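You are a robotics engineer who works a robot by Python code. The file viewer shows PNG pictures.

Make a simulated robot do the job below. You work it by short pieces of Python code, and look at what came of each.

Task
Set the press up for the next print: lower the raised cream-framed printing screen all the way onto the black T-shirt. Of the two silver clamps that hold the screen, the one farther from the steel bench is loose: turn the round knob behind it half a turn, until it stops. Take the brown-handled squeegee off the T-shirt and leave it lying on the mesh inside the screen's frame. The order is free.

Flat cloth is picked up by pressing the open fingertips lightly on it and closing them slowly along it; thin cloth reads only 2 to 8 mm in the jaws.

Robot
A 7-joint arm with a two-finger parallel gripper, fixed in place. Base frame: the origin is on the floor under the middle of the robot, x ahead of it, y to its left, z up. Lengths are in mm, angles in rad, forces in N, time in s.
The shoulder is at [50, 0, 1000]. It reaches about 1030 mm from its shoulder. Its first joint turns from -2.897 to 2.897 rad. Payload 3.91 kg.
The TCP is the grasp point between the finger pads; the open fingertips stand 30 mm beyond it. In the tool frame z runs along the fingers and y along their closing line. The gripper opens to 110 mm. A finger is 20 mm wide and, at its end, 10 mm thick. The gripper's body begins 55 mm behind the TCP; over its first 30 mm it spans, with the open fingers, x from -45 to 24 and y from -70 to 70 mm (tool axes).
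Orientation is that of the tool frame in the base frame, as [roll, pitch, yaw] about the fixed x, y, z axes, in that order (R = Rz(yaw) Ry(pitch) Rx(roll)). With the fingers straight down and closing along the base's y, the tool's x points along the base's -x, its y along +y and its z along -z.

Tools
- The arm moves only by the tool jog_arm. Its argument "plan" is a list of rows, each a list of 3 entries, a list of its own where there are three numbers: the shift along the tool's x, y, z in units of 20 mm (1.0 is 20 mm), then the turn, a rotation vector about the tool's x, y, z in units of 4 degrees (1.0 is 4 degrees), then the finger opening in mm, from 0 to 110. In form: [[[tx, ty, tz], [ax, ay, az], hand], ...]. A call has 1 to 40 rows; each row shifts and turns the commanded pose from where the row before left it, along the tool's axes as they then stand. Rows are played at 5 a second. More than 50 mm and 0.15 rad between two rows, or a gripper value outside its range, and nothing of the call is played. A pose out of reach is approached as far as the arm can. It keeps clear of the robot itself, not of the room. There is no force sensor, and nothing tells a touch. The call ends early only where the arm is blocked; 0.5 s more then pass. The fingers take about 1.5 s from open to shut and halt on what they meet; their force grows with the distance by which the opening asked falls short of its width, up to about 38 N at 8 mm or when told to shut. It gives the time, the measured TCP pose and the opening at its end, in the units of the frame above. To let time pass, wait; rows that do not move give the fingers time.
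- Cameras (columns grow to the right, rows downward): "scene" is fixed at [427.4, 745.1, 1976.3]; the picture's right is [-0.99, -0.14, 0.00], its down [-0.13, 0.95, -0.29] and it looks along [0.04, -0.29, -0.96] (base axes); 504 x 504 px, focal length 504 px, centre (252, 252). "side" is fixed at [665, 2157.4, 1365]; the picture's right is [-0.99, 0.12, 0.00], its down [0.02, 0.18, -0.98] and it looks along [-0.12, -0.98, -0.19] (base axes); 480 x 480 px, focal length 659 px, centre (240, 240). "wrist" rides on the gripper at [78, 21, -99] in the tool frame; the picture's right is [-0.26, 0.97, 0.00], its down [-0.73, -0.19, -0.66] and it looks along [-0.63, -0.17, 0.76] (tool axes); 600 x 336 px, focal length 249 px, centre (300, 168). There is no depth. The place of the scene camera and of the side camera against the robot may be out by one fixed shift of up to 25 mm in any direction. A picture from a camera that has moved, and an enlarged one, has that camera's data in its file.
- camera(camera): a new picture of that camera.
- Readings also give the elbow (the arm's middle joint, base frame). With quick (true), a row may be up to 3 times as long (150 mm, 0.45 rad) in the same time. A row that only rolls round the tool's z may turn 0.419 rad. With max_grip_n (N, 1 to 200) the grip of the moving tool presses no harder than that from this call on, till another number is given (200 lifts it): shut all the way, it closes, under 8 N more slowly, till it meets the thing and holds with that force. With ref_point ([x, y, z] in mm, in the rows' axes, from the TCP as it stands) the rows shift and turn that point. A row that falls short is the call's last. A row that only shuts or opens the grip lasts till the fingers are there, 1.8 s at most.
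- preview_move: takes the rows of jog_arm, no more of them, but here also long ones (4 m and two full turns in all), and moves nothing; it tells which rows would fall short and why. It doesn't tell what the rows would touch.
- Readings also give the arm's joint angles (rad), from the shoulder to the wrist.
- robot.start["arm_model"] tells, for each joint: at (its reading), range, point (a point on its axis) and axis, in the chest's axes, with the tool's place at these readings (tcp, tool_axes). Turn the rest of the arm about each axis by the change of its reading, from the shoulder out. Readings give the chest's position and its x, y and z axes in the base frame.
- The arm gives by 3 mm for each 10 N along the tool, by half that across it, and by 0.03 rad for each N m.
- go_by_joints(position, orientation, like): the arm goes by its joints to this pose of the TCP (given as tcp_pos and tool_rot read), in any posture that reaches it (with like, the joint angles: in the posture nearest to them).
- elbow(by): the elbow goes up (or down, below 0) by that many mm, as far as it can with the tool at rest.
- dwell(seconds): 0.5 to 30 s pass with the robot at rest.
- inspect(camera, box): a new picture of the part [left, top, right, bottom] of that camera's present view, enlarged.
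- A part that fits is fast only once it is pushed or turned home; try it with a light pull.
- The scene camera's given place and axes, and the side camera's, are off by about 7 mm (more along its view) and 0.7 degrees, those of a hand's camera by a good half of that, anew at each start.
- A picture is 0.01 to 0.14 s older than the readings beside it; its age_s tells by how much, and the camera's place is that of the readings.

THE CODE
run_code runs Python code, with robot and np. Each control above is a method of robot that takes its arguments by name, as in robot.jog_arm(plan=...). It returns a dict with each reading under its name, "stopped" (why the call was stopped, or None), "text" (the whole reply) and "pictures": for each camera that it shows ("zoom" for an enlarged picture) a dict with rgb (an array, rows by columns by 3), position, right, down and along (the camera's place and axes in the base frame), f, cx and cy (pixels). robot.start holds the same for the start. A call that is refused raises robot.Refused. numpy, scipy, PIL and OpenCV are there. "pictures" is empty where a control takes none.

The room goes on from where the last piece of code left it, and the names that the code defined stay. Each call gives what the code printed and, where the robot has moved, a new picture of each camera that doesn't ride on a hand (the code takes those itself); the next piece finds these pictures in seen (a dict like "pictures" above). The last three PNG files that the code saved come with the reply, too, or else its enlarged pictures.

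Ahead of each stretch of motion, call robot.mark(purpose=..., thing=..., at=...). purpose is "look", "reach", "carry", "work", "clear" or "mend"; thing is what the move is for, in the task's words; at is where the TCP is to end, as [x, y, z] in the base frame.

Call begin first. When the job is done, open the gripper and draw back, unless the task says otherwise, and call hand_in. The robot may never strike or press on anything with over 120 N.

Request:
begin()

```text
The code runs in /workdir/runs/start0.
time: 0.0
tcp_pos: [317.2, 332.2, 1295.8]
tool_rot: [-3.14, -0.002, 3.142]
width: 110.1
joint angles: [-0.885, -0.017, 0.009, 1.487, 0.0, 1.672, 0.894]
elbow: [70.1, 23.7, 1420.8]
chest position: [-0.4, -0.3, 999.5]
chest axes: [[1.0, 0.0, 0.0], [0.0, 1.0, -0.0001], [0.0, 0.0001, 1.0]]
at 0 s; pictures: scene, side
```

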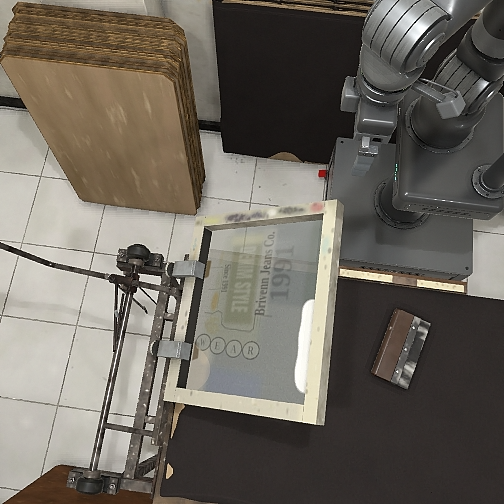

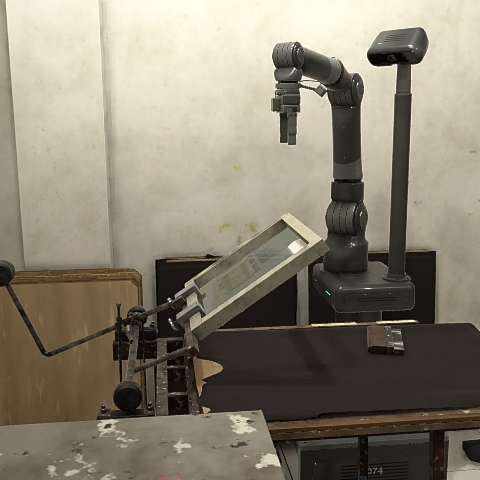

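```python
import numpy as np, json
from PIL import Image
print(robot.start.keys())
print(robot.start['text'])
print(robot.start['arm_model'])
for k,v in robot.start['pictures'].items():
    print(k,{a:b for a,b in v.items() if a!='rgb'})
def save(p,name,scale=1):
    im=Image.fromarray(p['rgb'].astype(np.uint8))
    if scale!=1: im=im.resize((int(im.width*scale),int(im.height*scale)),Image.LANCZOS)
    im.save(name)
r=robot.inspect(camera='scene',box=[100,220,250,400]); z1=r['pictures']['zoom']; save(z1,'z1.png'); print(z1['rgb'].shape,{a:b for a,b in z1.items() if a!='rgb'})
r=robot.inspect(camera='side',box=[100,250,260,410]); z2=r['pictures']['zoom']; save(z2,'z2.png')
r=robot.camera(camera='wrist'); w0=r['pictures']['wrist']; save(w0,'w0.png',2)
print({a:b for a,b in w0.items() if a!='rgb'})
```

```text
dict_keys(['stopped', 'text', 'time', 'tcp_pos', 'tool_rot', 'width', 'joint angles', 'elbow', 'chest position', 'chest axes', 'pictures', 'arm_model'])
time: 0.0
tcp_pos: [317.2, 332.2, 1295.8]
tool_rot: [-3.14, -0.002, 3.142]
width: 110.1
joint angles: [-0.885, -0.017, 0.009, 1.487, 0.0, 1.672, 0.894]
elbow: [70.1, 23.7, 1420.8]
chest position: [-0.4, -0.3, 999.5]
chest axes: [[1.0, 0.0, 0.0], [0.0, 1.0, -0.0001], [0.0, 0.0001, 1.0]]
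{'at': [-0.88541, -0.0178, 0.00908, 1.4872, 0.00017, 1.67203, 0.89396], 'range': [[-2.86234, 2.86234], [-1.46608, 2.05949], [-2.56563, 2.56563], [0.03491, 2.56563], [-2.86234, 2.86234], [-2.00713, 2.00713], [-3.00197, 3.00197]], 'point': [[50.0, 0.0, -179.8], [50.0, -0.1, 0.2], [48.5, -1.8, 126.2], [70.0, 25.0, 420.9], [147.2, 121.2, 473.2], [316.6, 332.2, 500.8], [316.6, 332.3, 430.8]], 'axis': [[0.0, 0.0001, -1.0], [-0.7741, 0.633, 0.0], [-0.0113, -0.0138, 0.9998], [-0.7798, 0.626, -0.0002], [0.6228, 0.7758, 0.1013], [-0.7798, 0.626, 0.0], [0.0001, 0.0002, -1.0]], 'slides': [False, False, False, False, False, False, False], 'tcp': [316.6, 332.3, 295.8], 'tool_axes': [[-1.0, -0.0005, -0.0001], [-0.0005, 1.0, 0.0002], [0.0001, 0.0002, -1.0]]}
scene {'position': array([ 427.4,  745.1, 1976.3]), 'right': array([-0.9901, -0.1402,  0.    ]), 'down': array([-0.1342,  0.9482, -0.2881]), 'along': array([ 0.0404, -0.2852, -0.9576]), 'f': 504.4, 'cx': 252.0, 'cy': 252.0, 'age_s': 0.054}
wrist {'position': array([ 237.6,  353.1, 1392.9]), 'right': array([2.578e-01, 9.662e-01, 2.000e-04]), 'down': array([ 0.7293, -0.1947,  0.6559]), 'along': array([ 0.6338, -0.169 , -0.7549]), 'f': 249.0, 'cx': 300.0, 'cy': 168.0, 'age_s': 0.029}
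side {'position': array([ 665. , 2157.4, 1365. ]), 'right': array([-0.9927,  0.1207,  0.    ]), 'down': array([ 0.0224,  0.1839, -0.9827]), 'along': array([-0.1186, -0.9755, -0.1852]), 'f': 659.4, 'cx': 240.0, 'cy': 240.0, 'age_s': 0.07}
(504, 504, 3) {'position': array([ 427.4,  745.1, 1976.3]), 'right': array([-0.9901, -0.1402,  0.    ]), 'down': array([-0.1342,  0.9482, -0.2881]), 'along': array([ 0.0404, -0.2852, -0.9576]), 'f': 1412.3, 'cx': 467.6, 'cy': 89.6, 'age_s': 0.054}
{'position': array([ 237.6,  353.1, 1392.9]), 'right': array([2.578e-01, 9.662e-01, 2.000e-04]), 'down': array([ 0.7293, -0.1947,  0.6559]), 'along': array([ 0.6338, -0.169 , -0.7549]), 'f': 249.0, 'cx': 300.0, 'cy': 168.0, 'age_s': 0.029}
at 0 s; pictures: z1.png, z2.png, w0.png
```

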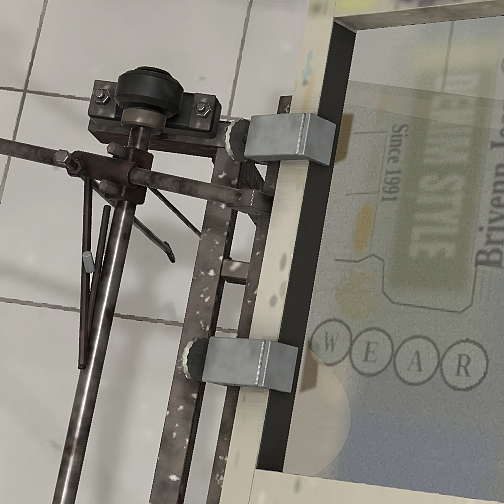

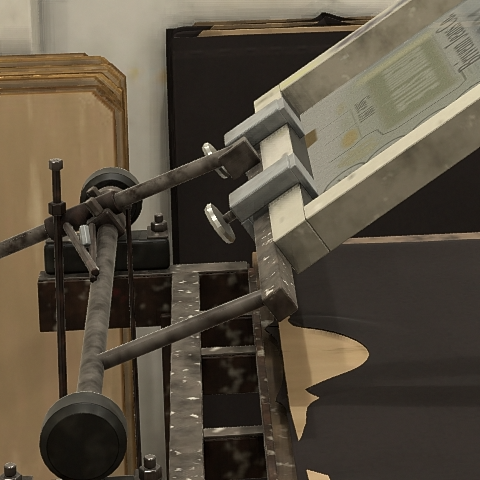

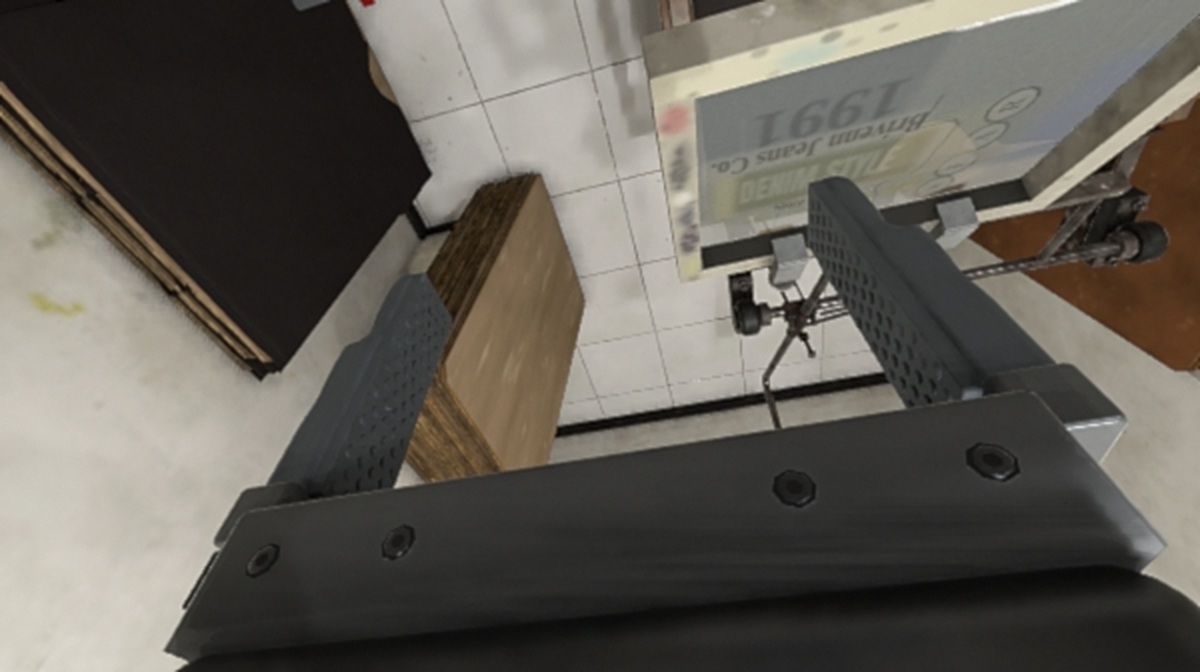

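```python
S0=robot.start['pictures']['scene']; D0=robot.start['pictures']['side']
def zoom(cam,box,name,scale=2):
    r=robot.inspect(camera=cam,box=box); z=r['pictures']['zoom']; save(z,name,scale); return z
zs_a=zoom('scene',[150,240,234,324],'a.png')
zd_a=zoom('side',[145,270,225,350],'b.png')
zd_b=zoom('side',[170,190,350,370],'c.png')
```

```text
at 0 s; pictures: a.png, b.png, c.png
```

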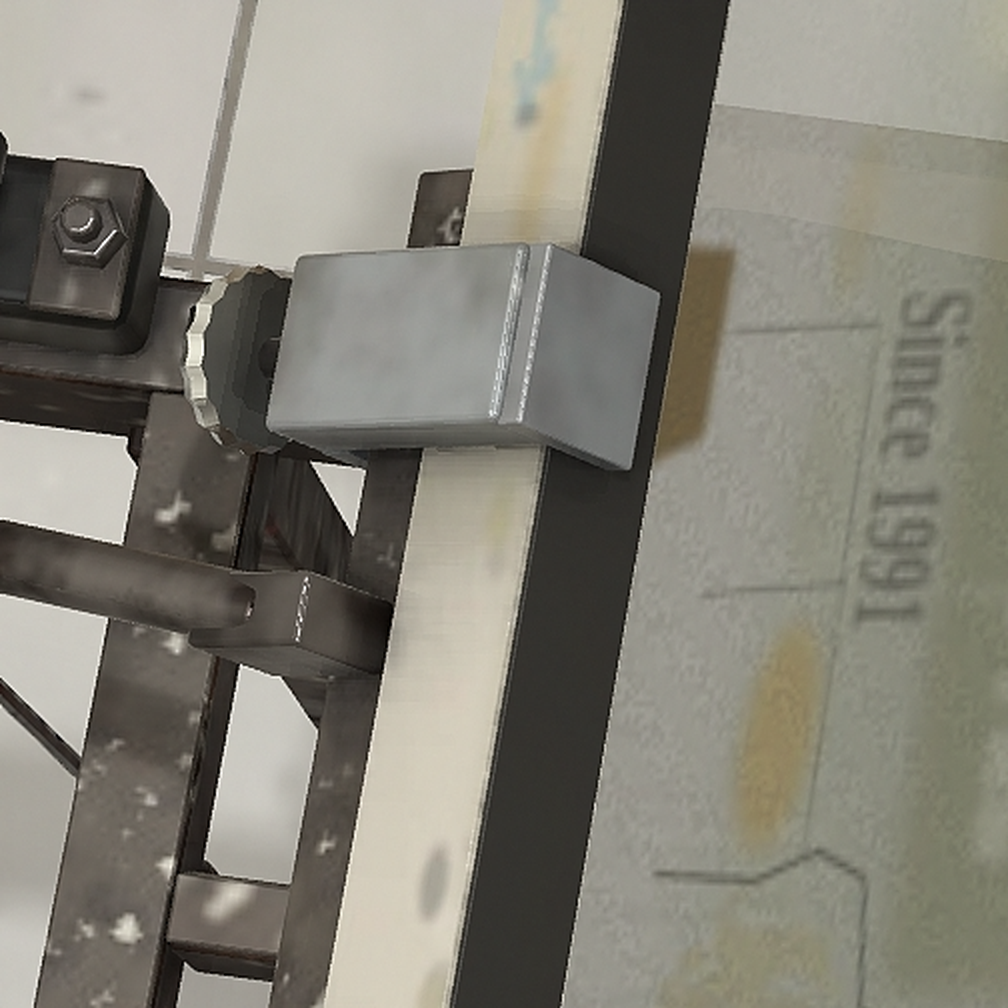

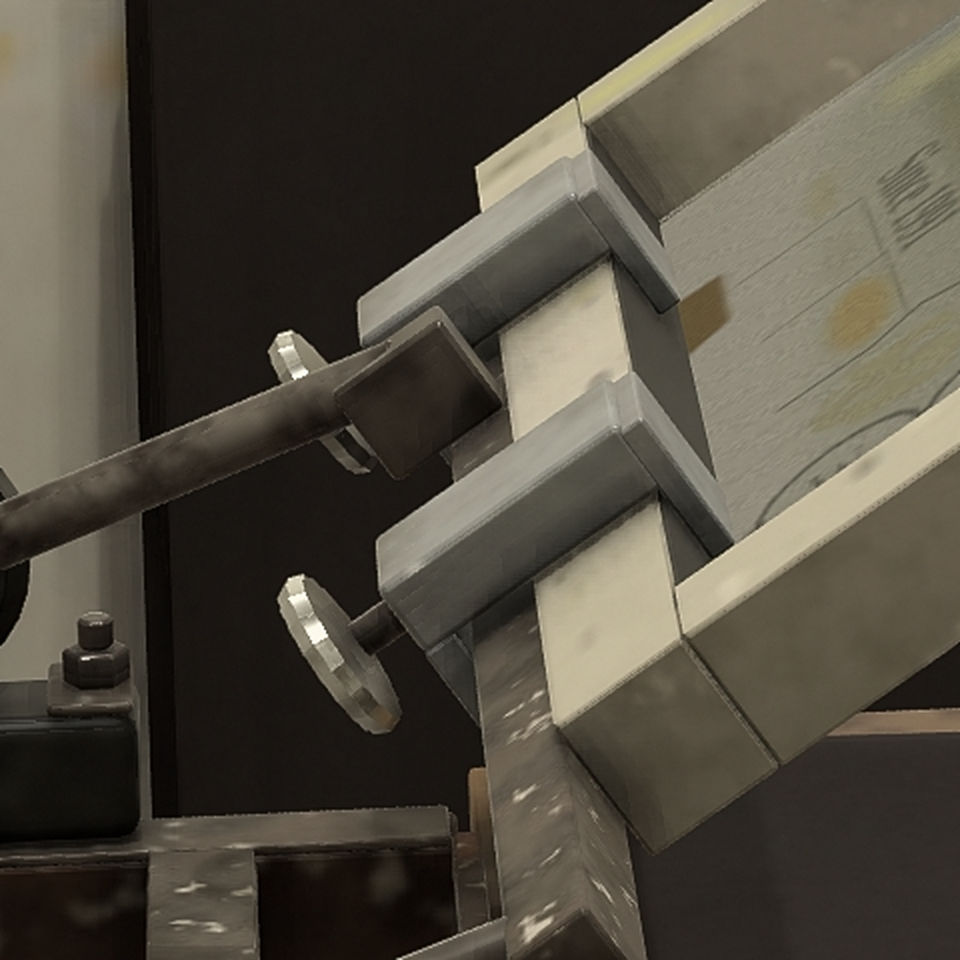

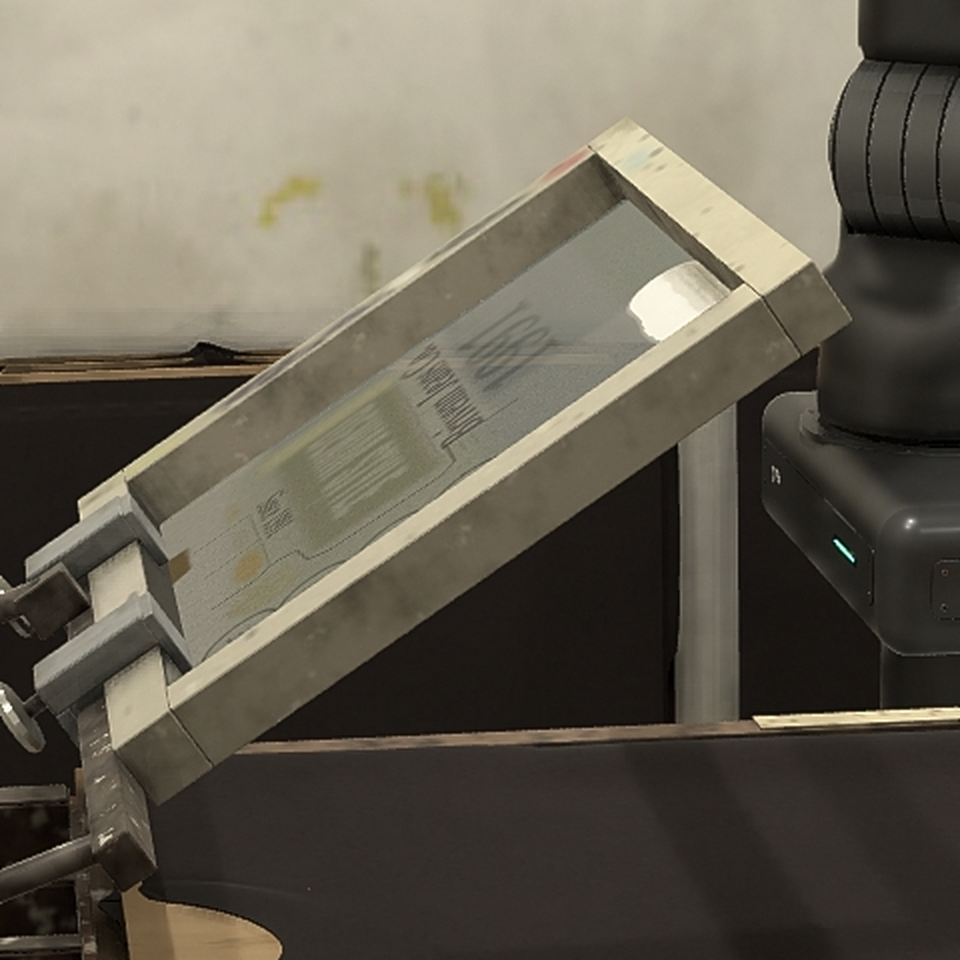

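```python
zs_sq=zoom('scene',[355,300,455,400],'a.png')
zd_sq=zoom('side',[345,300,425,380],'b.png')
zs_fr=zoom('scene',[135,190,375,430],'c.png')
```

```text
at 0 s; pictures: a.png, b.png, c.png
```

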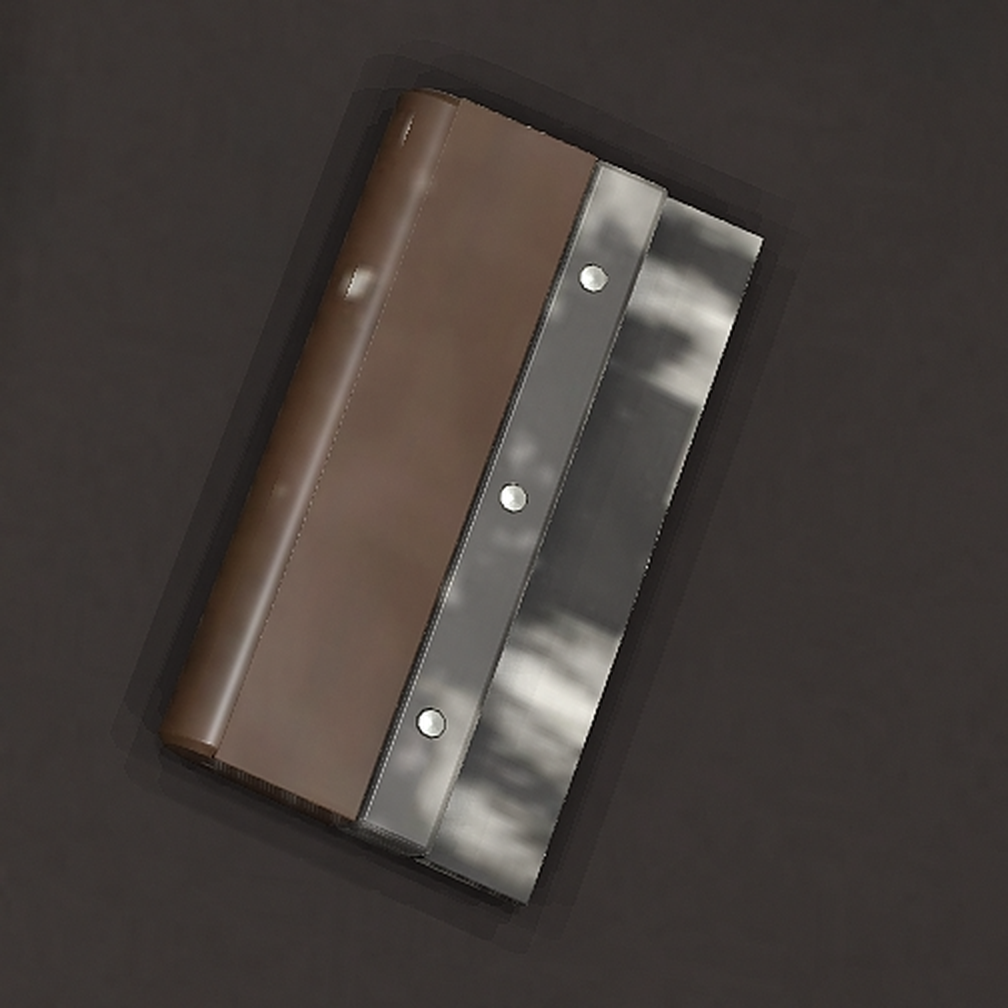

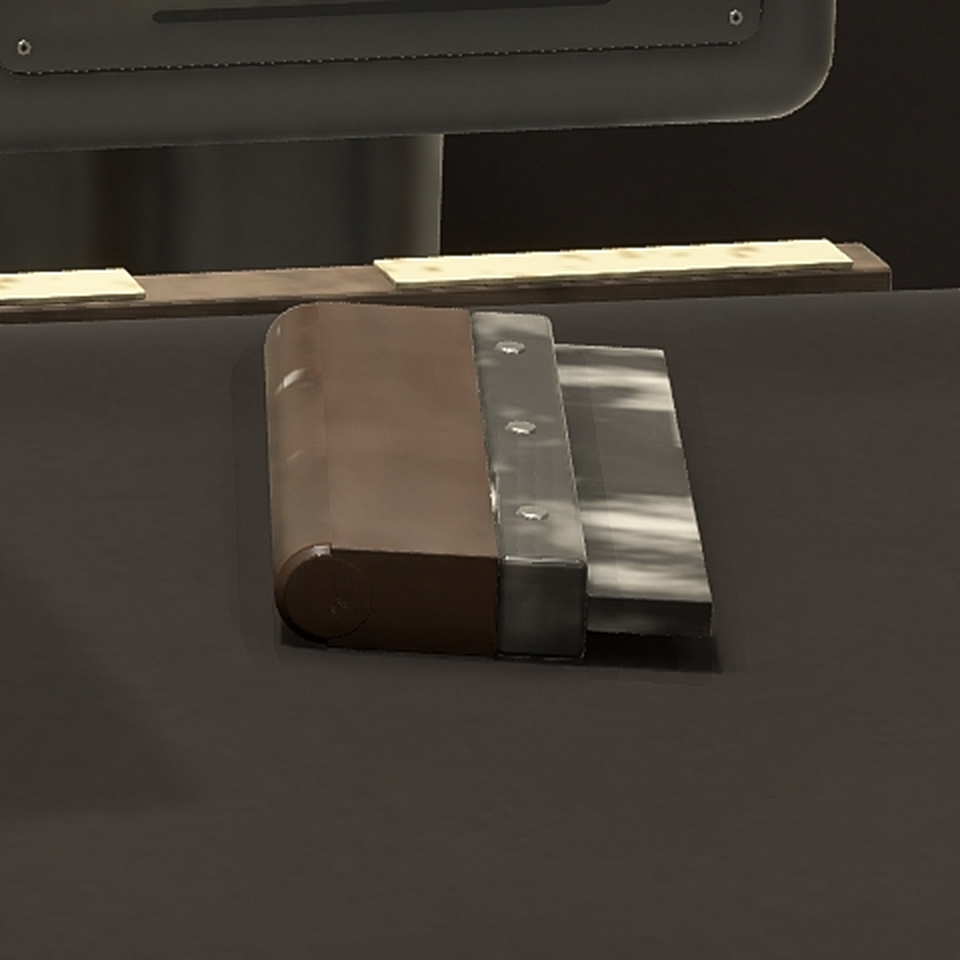

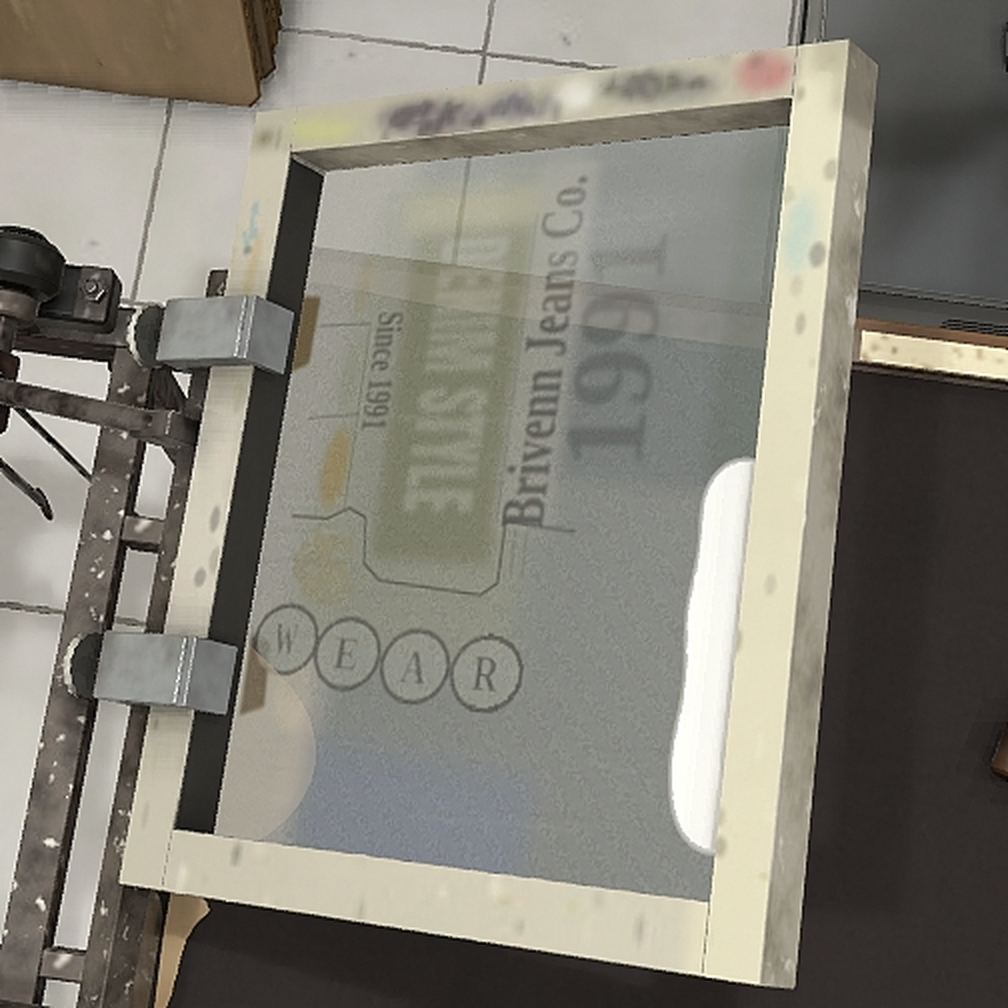

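```python
np.set_printoptions(precision=1,suppress=True,linewidth=150)
def ray(p,u,v,s=2):
    u=u/s; v=v/s
    d=p['along']+p['right']*(u-p['cx'])/p['f']+p['down']*(v-p['cy'])/p['f']
    return np.array(p['position'],float),d/np.linalg.norm(d)
def tri(*rays):
    A=np.zeros((3,3));b=np.zeros(3)
    for o,d in rays:
        M=np.eye(3)-np.outer(d,d);A+=M;b+=M@o
    x=np.linalg.solve(A,b)
    return x,[round(float(np.linalg.norm(np.cross(x-o,d))),1) for o,d in rays]
def proj(p,X,s=1):
    d=np.array(X,float)-p['position']; z=d@p['along']
    return np.array([p['cx']+p['f']*(d@p['right'])/z,p['cy']+p['f']*(d@p['down'])/z])*s
def onz(r,z):
    o,d=r; return o+d*(z-o[2])/d[2]
P={}
def T(n,*r):
    x,e=tri(*r);P[n]=x;print(n,x,e)
T('riv1',ray(zs_sq,593,278),ray(zd_sq,509,347))
T('riv2',ray(zs_sq,513,497),ray(zd_sq,520,427))
T('riv3',ray(zs_sq,431,722),ray(zd_sq,532,513))
T('blade_far',ray(zs_sq,763,239),ray(zd_sq,664,350))
T('blade_near',ray(zs_sq,527,904),ray(zd_sq,712,601))
T('h_near',ray(zs_sq,215,756),ray(zd_sq,331,548))
T('h_far',ray(zs_sq,461,99),ray(zd_sq,316,304))
T('hm_near',ray(zs_sq,358,820),ray(zd_sq,497,557))
T('fr_top_front_ylo',ray(zs_fr,848,40),ray(zd_b,629,118))
T('fr_top_front_yhi',ray(zs_fr,760,983),ray(zd_b,812,262))
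T('fr_bot_front_yhi',ray(zs_fr,796,989),ray(zd_b,851,319))
T('fr_top_back_yhi',ray(zs_fr,121,883),ray(zd_b,113,749))
T('fr_top_back_ylo',ray(zs_fr,257,113),ray(zd_b,78,502))
T('fr_in_back_ylo',ray(zs_fr,291,151),ray(zd_b,127,482))
T('fr_in_back_ylo_bot',ray(zs_fr,325,172),ray(zd_b,161,526))
T('fr_in_front_ylo',ray(zs_fr,792,97),ray(zd_b,596,153))
T('fr_in_front_yhi',ray(zs_fr,709,902),ray(zd_b,744,284))
T('fr_in_back_yhi',ray(zs_fr,175,829),ray(zd_b,167,686))
T('cl_back_ylo',ray(zs_a,298,257),ray(zd_a,358,300))
T('cl_front_ylo',ray(zs_a,551,245),ray(zd_a,588,150))
T('cl_front_yhi',ray(zs_a,520,424),ray(zd_a,596,192))
T('cl_front_bot_yhi',ray(zs_a,630,470),ray(zd_a,679,300))
T('knob1',ray(zs_a,245,358),ray(zd_a,322,402))
T('knob2',ray(z1,197,359,1),ray(zd_a,339,653))
```

```text
riv1 [ 73.9 525.7 803.1] [4.9, 4.9]
riv2 [ 89.6 578.2 803. ] [4.7, 4.7]
riv3 [105.4 630.8 802.7] [4.6, 4.6]
blade_far [ 32.2 509.7 795.2] [5.5, 5.5]
blade_near [ 79.6 667.  795.3] [4.7, 4.7]
h_near [153.2 645.  802.3] [4.3, 4.3]
h_far [106.1 488.  802.3] [5.0, 5.0]
hm_near [120.7 654.4 802.2] [4.1, 4.1]
fr_top_front_ylo [ 316.6  361.1 1100.1] [4.8, 4.8]
fr_top_front_yhi [ 315.8  762.7 1097.8] [2.7, 2.7]
fr_bot_front_yhi [ 298.5  763.4 1073.5] [2.4, 2.4]
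fr_top_back_yhi [605.5 763.8 900.4] [1.6, 1.6]
fr_top_back_ylo [606.2 361.3 902.6] [3.5, 3.5]
fr_in_back_ylo [581.8 385.7 918.8] [3.7, 3.7]
fr_in_back_ylo_bot [564.9 387.  895.1] [4.0, 4.0]
fr_in_front_ylo [ 337.9  385.8 1085.8] [4.2, 4.2]
fr_in_front_yhi [ 337.8  735.  1083.8] [2.6, 2.6]
fr_in_back_yhi [581.4 735.3 917.7] [1.8, 1.8]
cl_back_ylo [635.6 471.1 902.2] [3.0, 3.0]
cl_front_ylo [584.9 470.8 934.4] [3.0, 3.0]
cl_front_yhi [584.8 503.8 933.4] [3.0, 3.0]
cl_front_bot_yhi [567.3 503.8 908.8] [3.1, 3.1]
knob1 [644.7 487.1 884.1] [3.6, 3.6]
knob2 [644.7 661.8 883.4] [3.4, 3.4]
at 0 s; pictures: none, as the robot has not moved
```

```python
zs_g=zoom('scene',[325,90,409,174],'a.png')
zd_g=zoom('side',[248,75,328,155],'b.png')
r=robot.inspect(camera='wrist',box=[310,0,600,200]); zw0=r['pictures']['zoom']; save(zw0,'c.png',2); print(zw0['rgb'].shape)
from scipy.spatial.transform import Rotation as Rot
def pose(r): return np.array(r['tcp_pos'],float),Rot.from_euler('xyz',r['tool_rot']).as_matrix()
p0,R0=pose(robot.start)
for n,l in [('tip+',[0,55,30]),('tip-',[0,-55,30]),('tip+o',[0,65,30]),('tip-o',[0,-65,30]),('tcp',[0,0,0])]:
    X=p0+R0@np.array(l); print(n,X,proj(zs_g,X,2),proj(zd_g,X,2),proj(w0,X,2))
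```

```text
(336, 600, 3)
tip+ [ 317.1  387.2 1265.7] [ 363.8 1011.4] [487.2 935.7] [789.  222.5]
tip- [ 317.2  277.2 1265.9] [431.  266.9] [398.5 909.6] [434.5 303.2]
tip+o [ 317.1  397.2 1265.7] [ 357.4 1082.1] [495.8 938.3] [825.9 214.1]
tip-o [ 317.2  267.2 1265.9] [436.8 202. ] [390.9 907.4] [406.3 309.6]
tcp [ 317.2  332.2 1295.8] [445.4 514.4] [443. 792.] [601.2 329.9]
at 0 s; pictures: a.png, b.png, c.png
```

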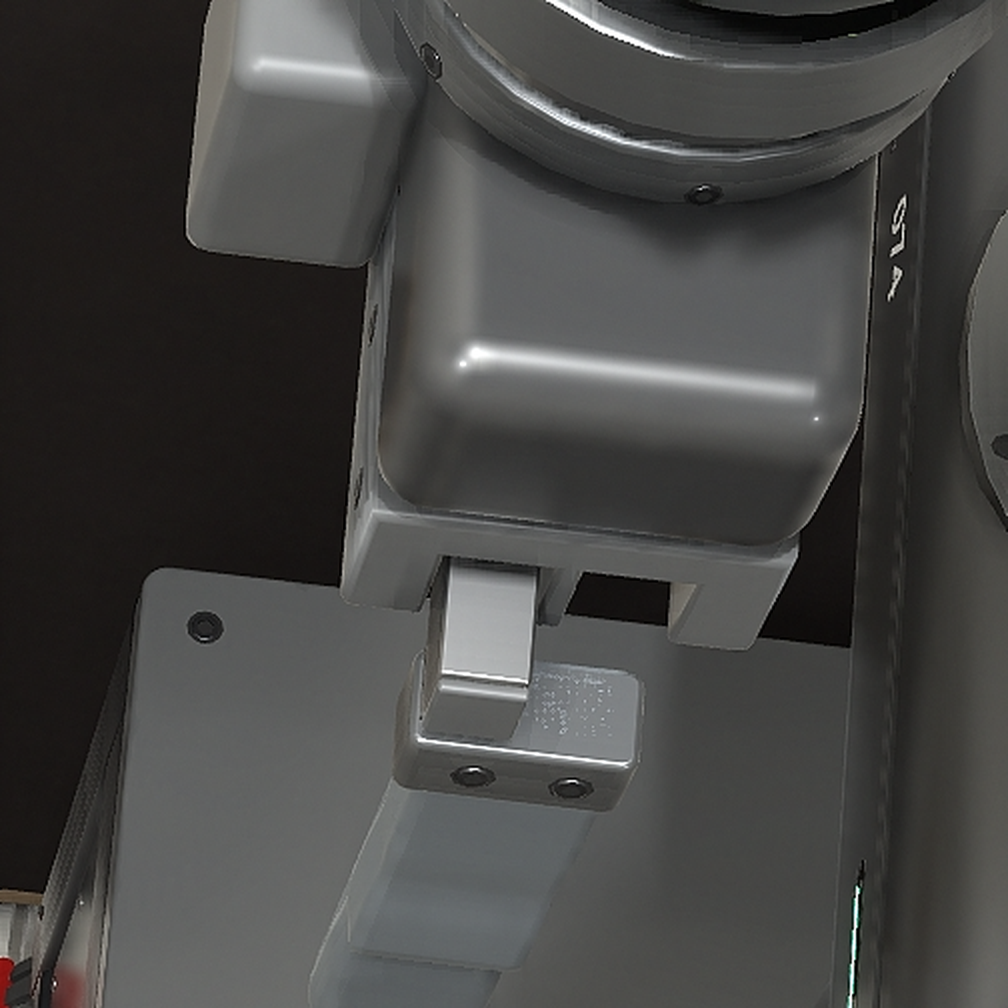

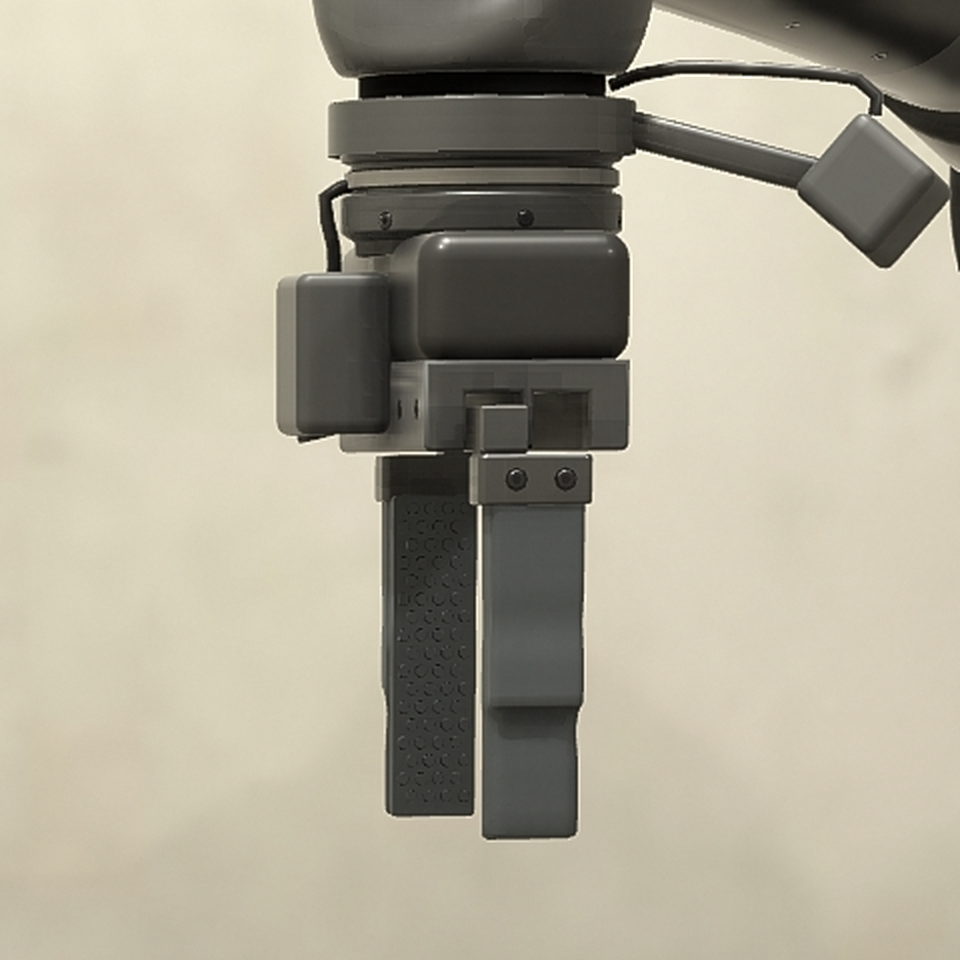

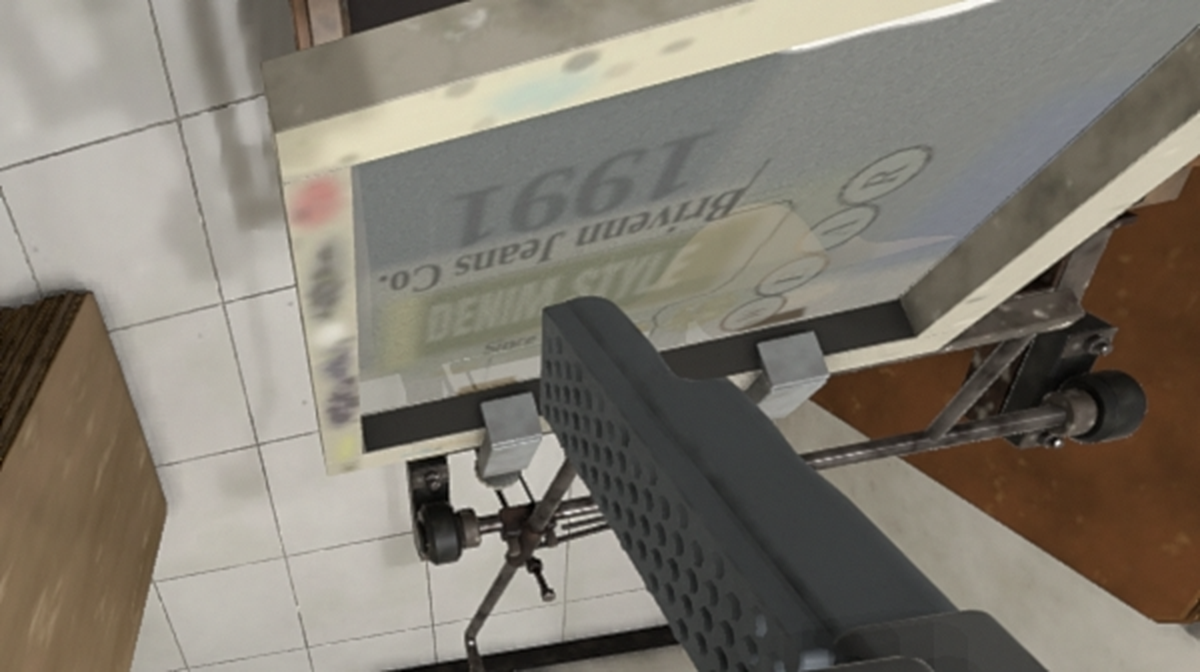

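```python
zs_g2=zoom('scene',[325,130,409,214],'a.png')
zw1=zoom('wrist',[160,70,460,238],'b.png')
zs_h=zoom('scene',[50,230,230,410],'c.png')
for n,l in [('tip+a',[10,55,30]),('tip+b',[-10,55,30]),('tip-a',[10,-55,30]),('tip-b',[-10,-55,30]),('tip+oa',[10,65,30]),('tip+ob',[-10,65,30]),('tip-oa',[10,-65,30])]:
    X=p0+R0@np.array(l); print(n,X,proj(zs_g2,X,2),proj(zd_g,X,2),proj(zw1,X,2))
```

```text
tip+a [ 307.1  387.1 1265.7] [441.5 541.3] [530.8 935.3] [936.6 100.3]
tip+b [ 327.1  387.2 1265.7] [286.1 521.5] [443.6 936.1] [939.  224.1]
tip-a [ 307.2  277.1 1265.9] [ 505.8 -204. ] [439.6 909.3] [198.4 276.2]
tip-b [ 327.2  277.2 1265.9] [ 356.3 -222.2] [357.3 910. ] [257.3 372.6]
tip+oa [ 307.1  397.1 1265.7] [435.4 612. ] [539.6 937.9] [1013.9   81.9]
tip+ob [ 327.1  397.2 1265.7] [279.5 592.1] [452.  938.7] [1009.6  208.8]
tip-oa [ 307.2  267.1 1265.9] [ 511.4 -269. ] [431.9 907.1] [140.1 290.1]
at 0 s; pictures: a.png, b.png, c.png
```

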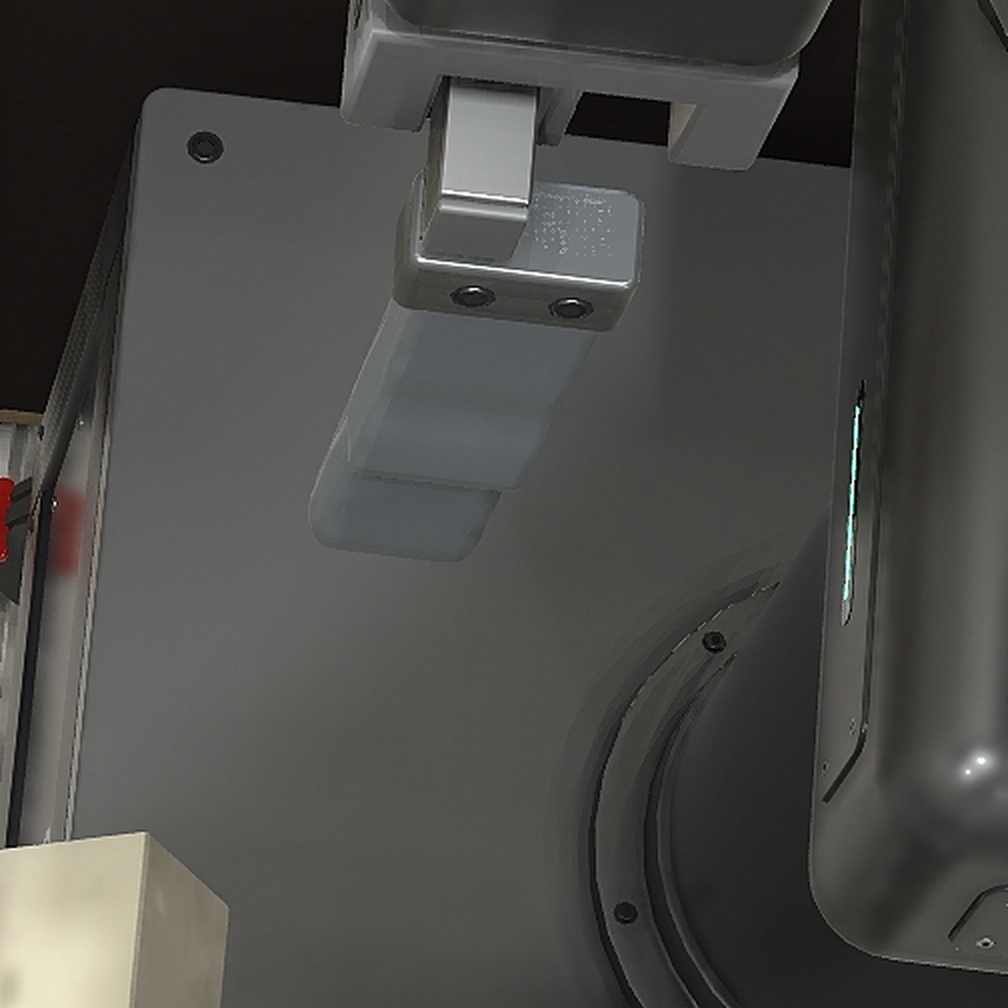

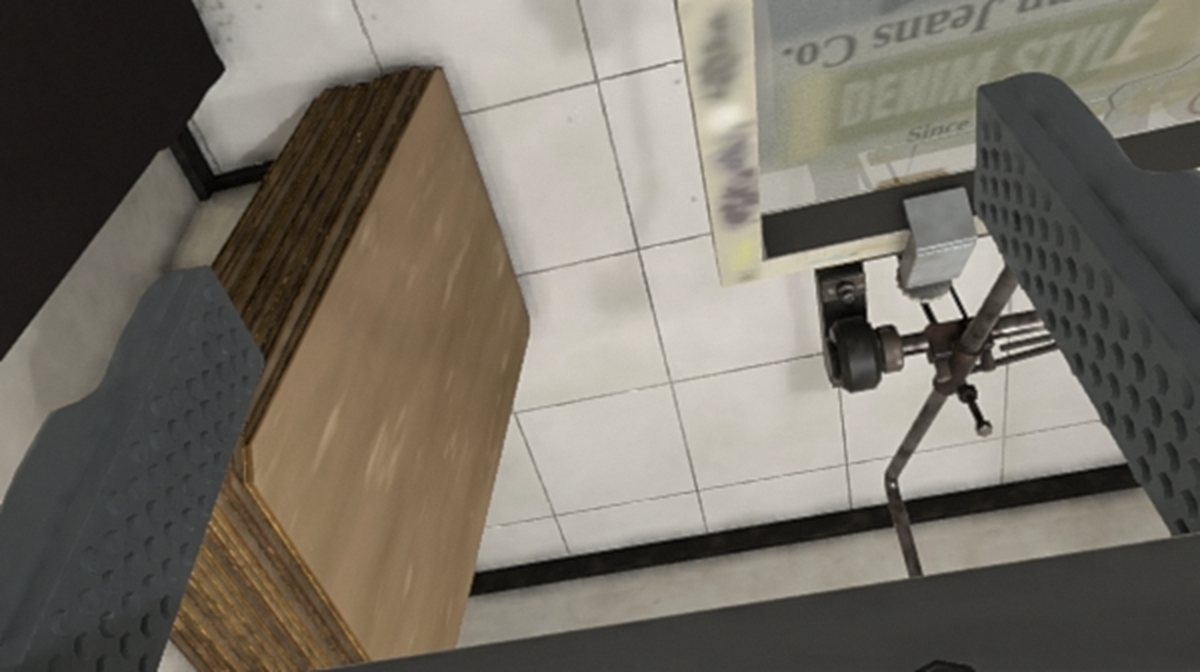

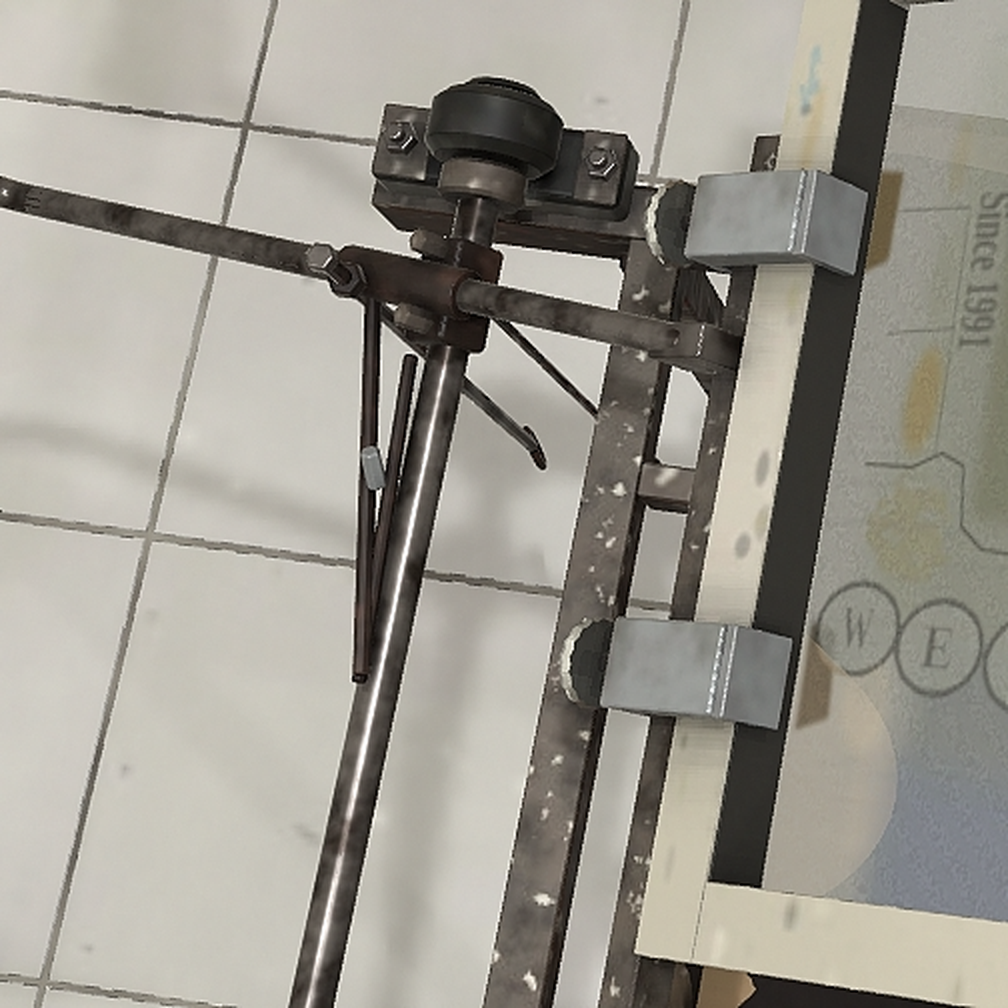

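```python
zd_h=zoom('side',[95,285,215,405],'a.png')
zd_all=zoom('side',[0,200,280,480],'b.png')
zs_b=zoom('scene',[30,354,180,504],'c.png')
```

```text
at 0 s; pictures: a.png, b.png, c.png
```

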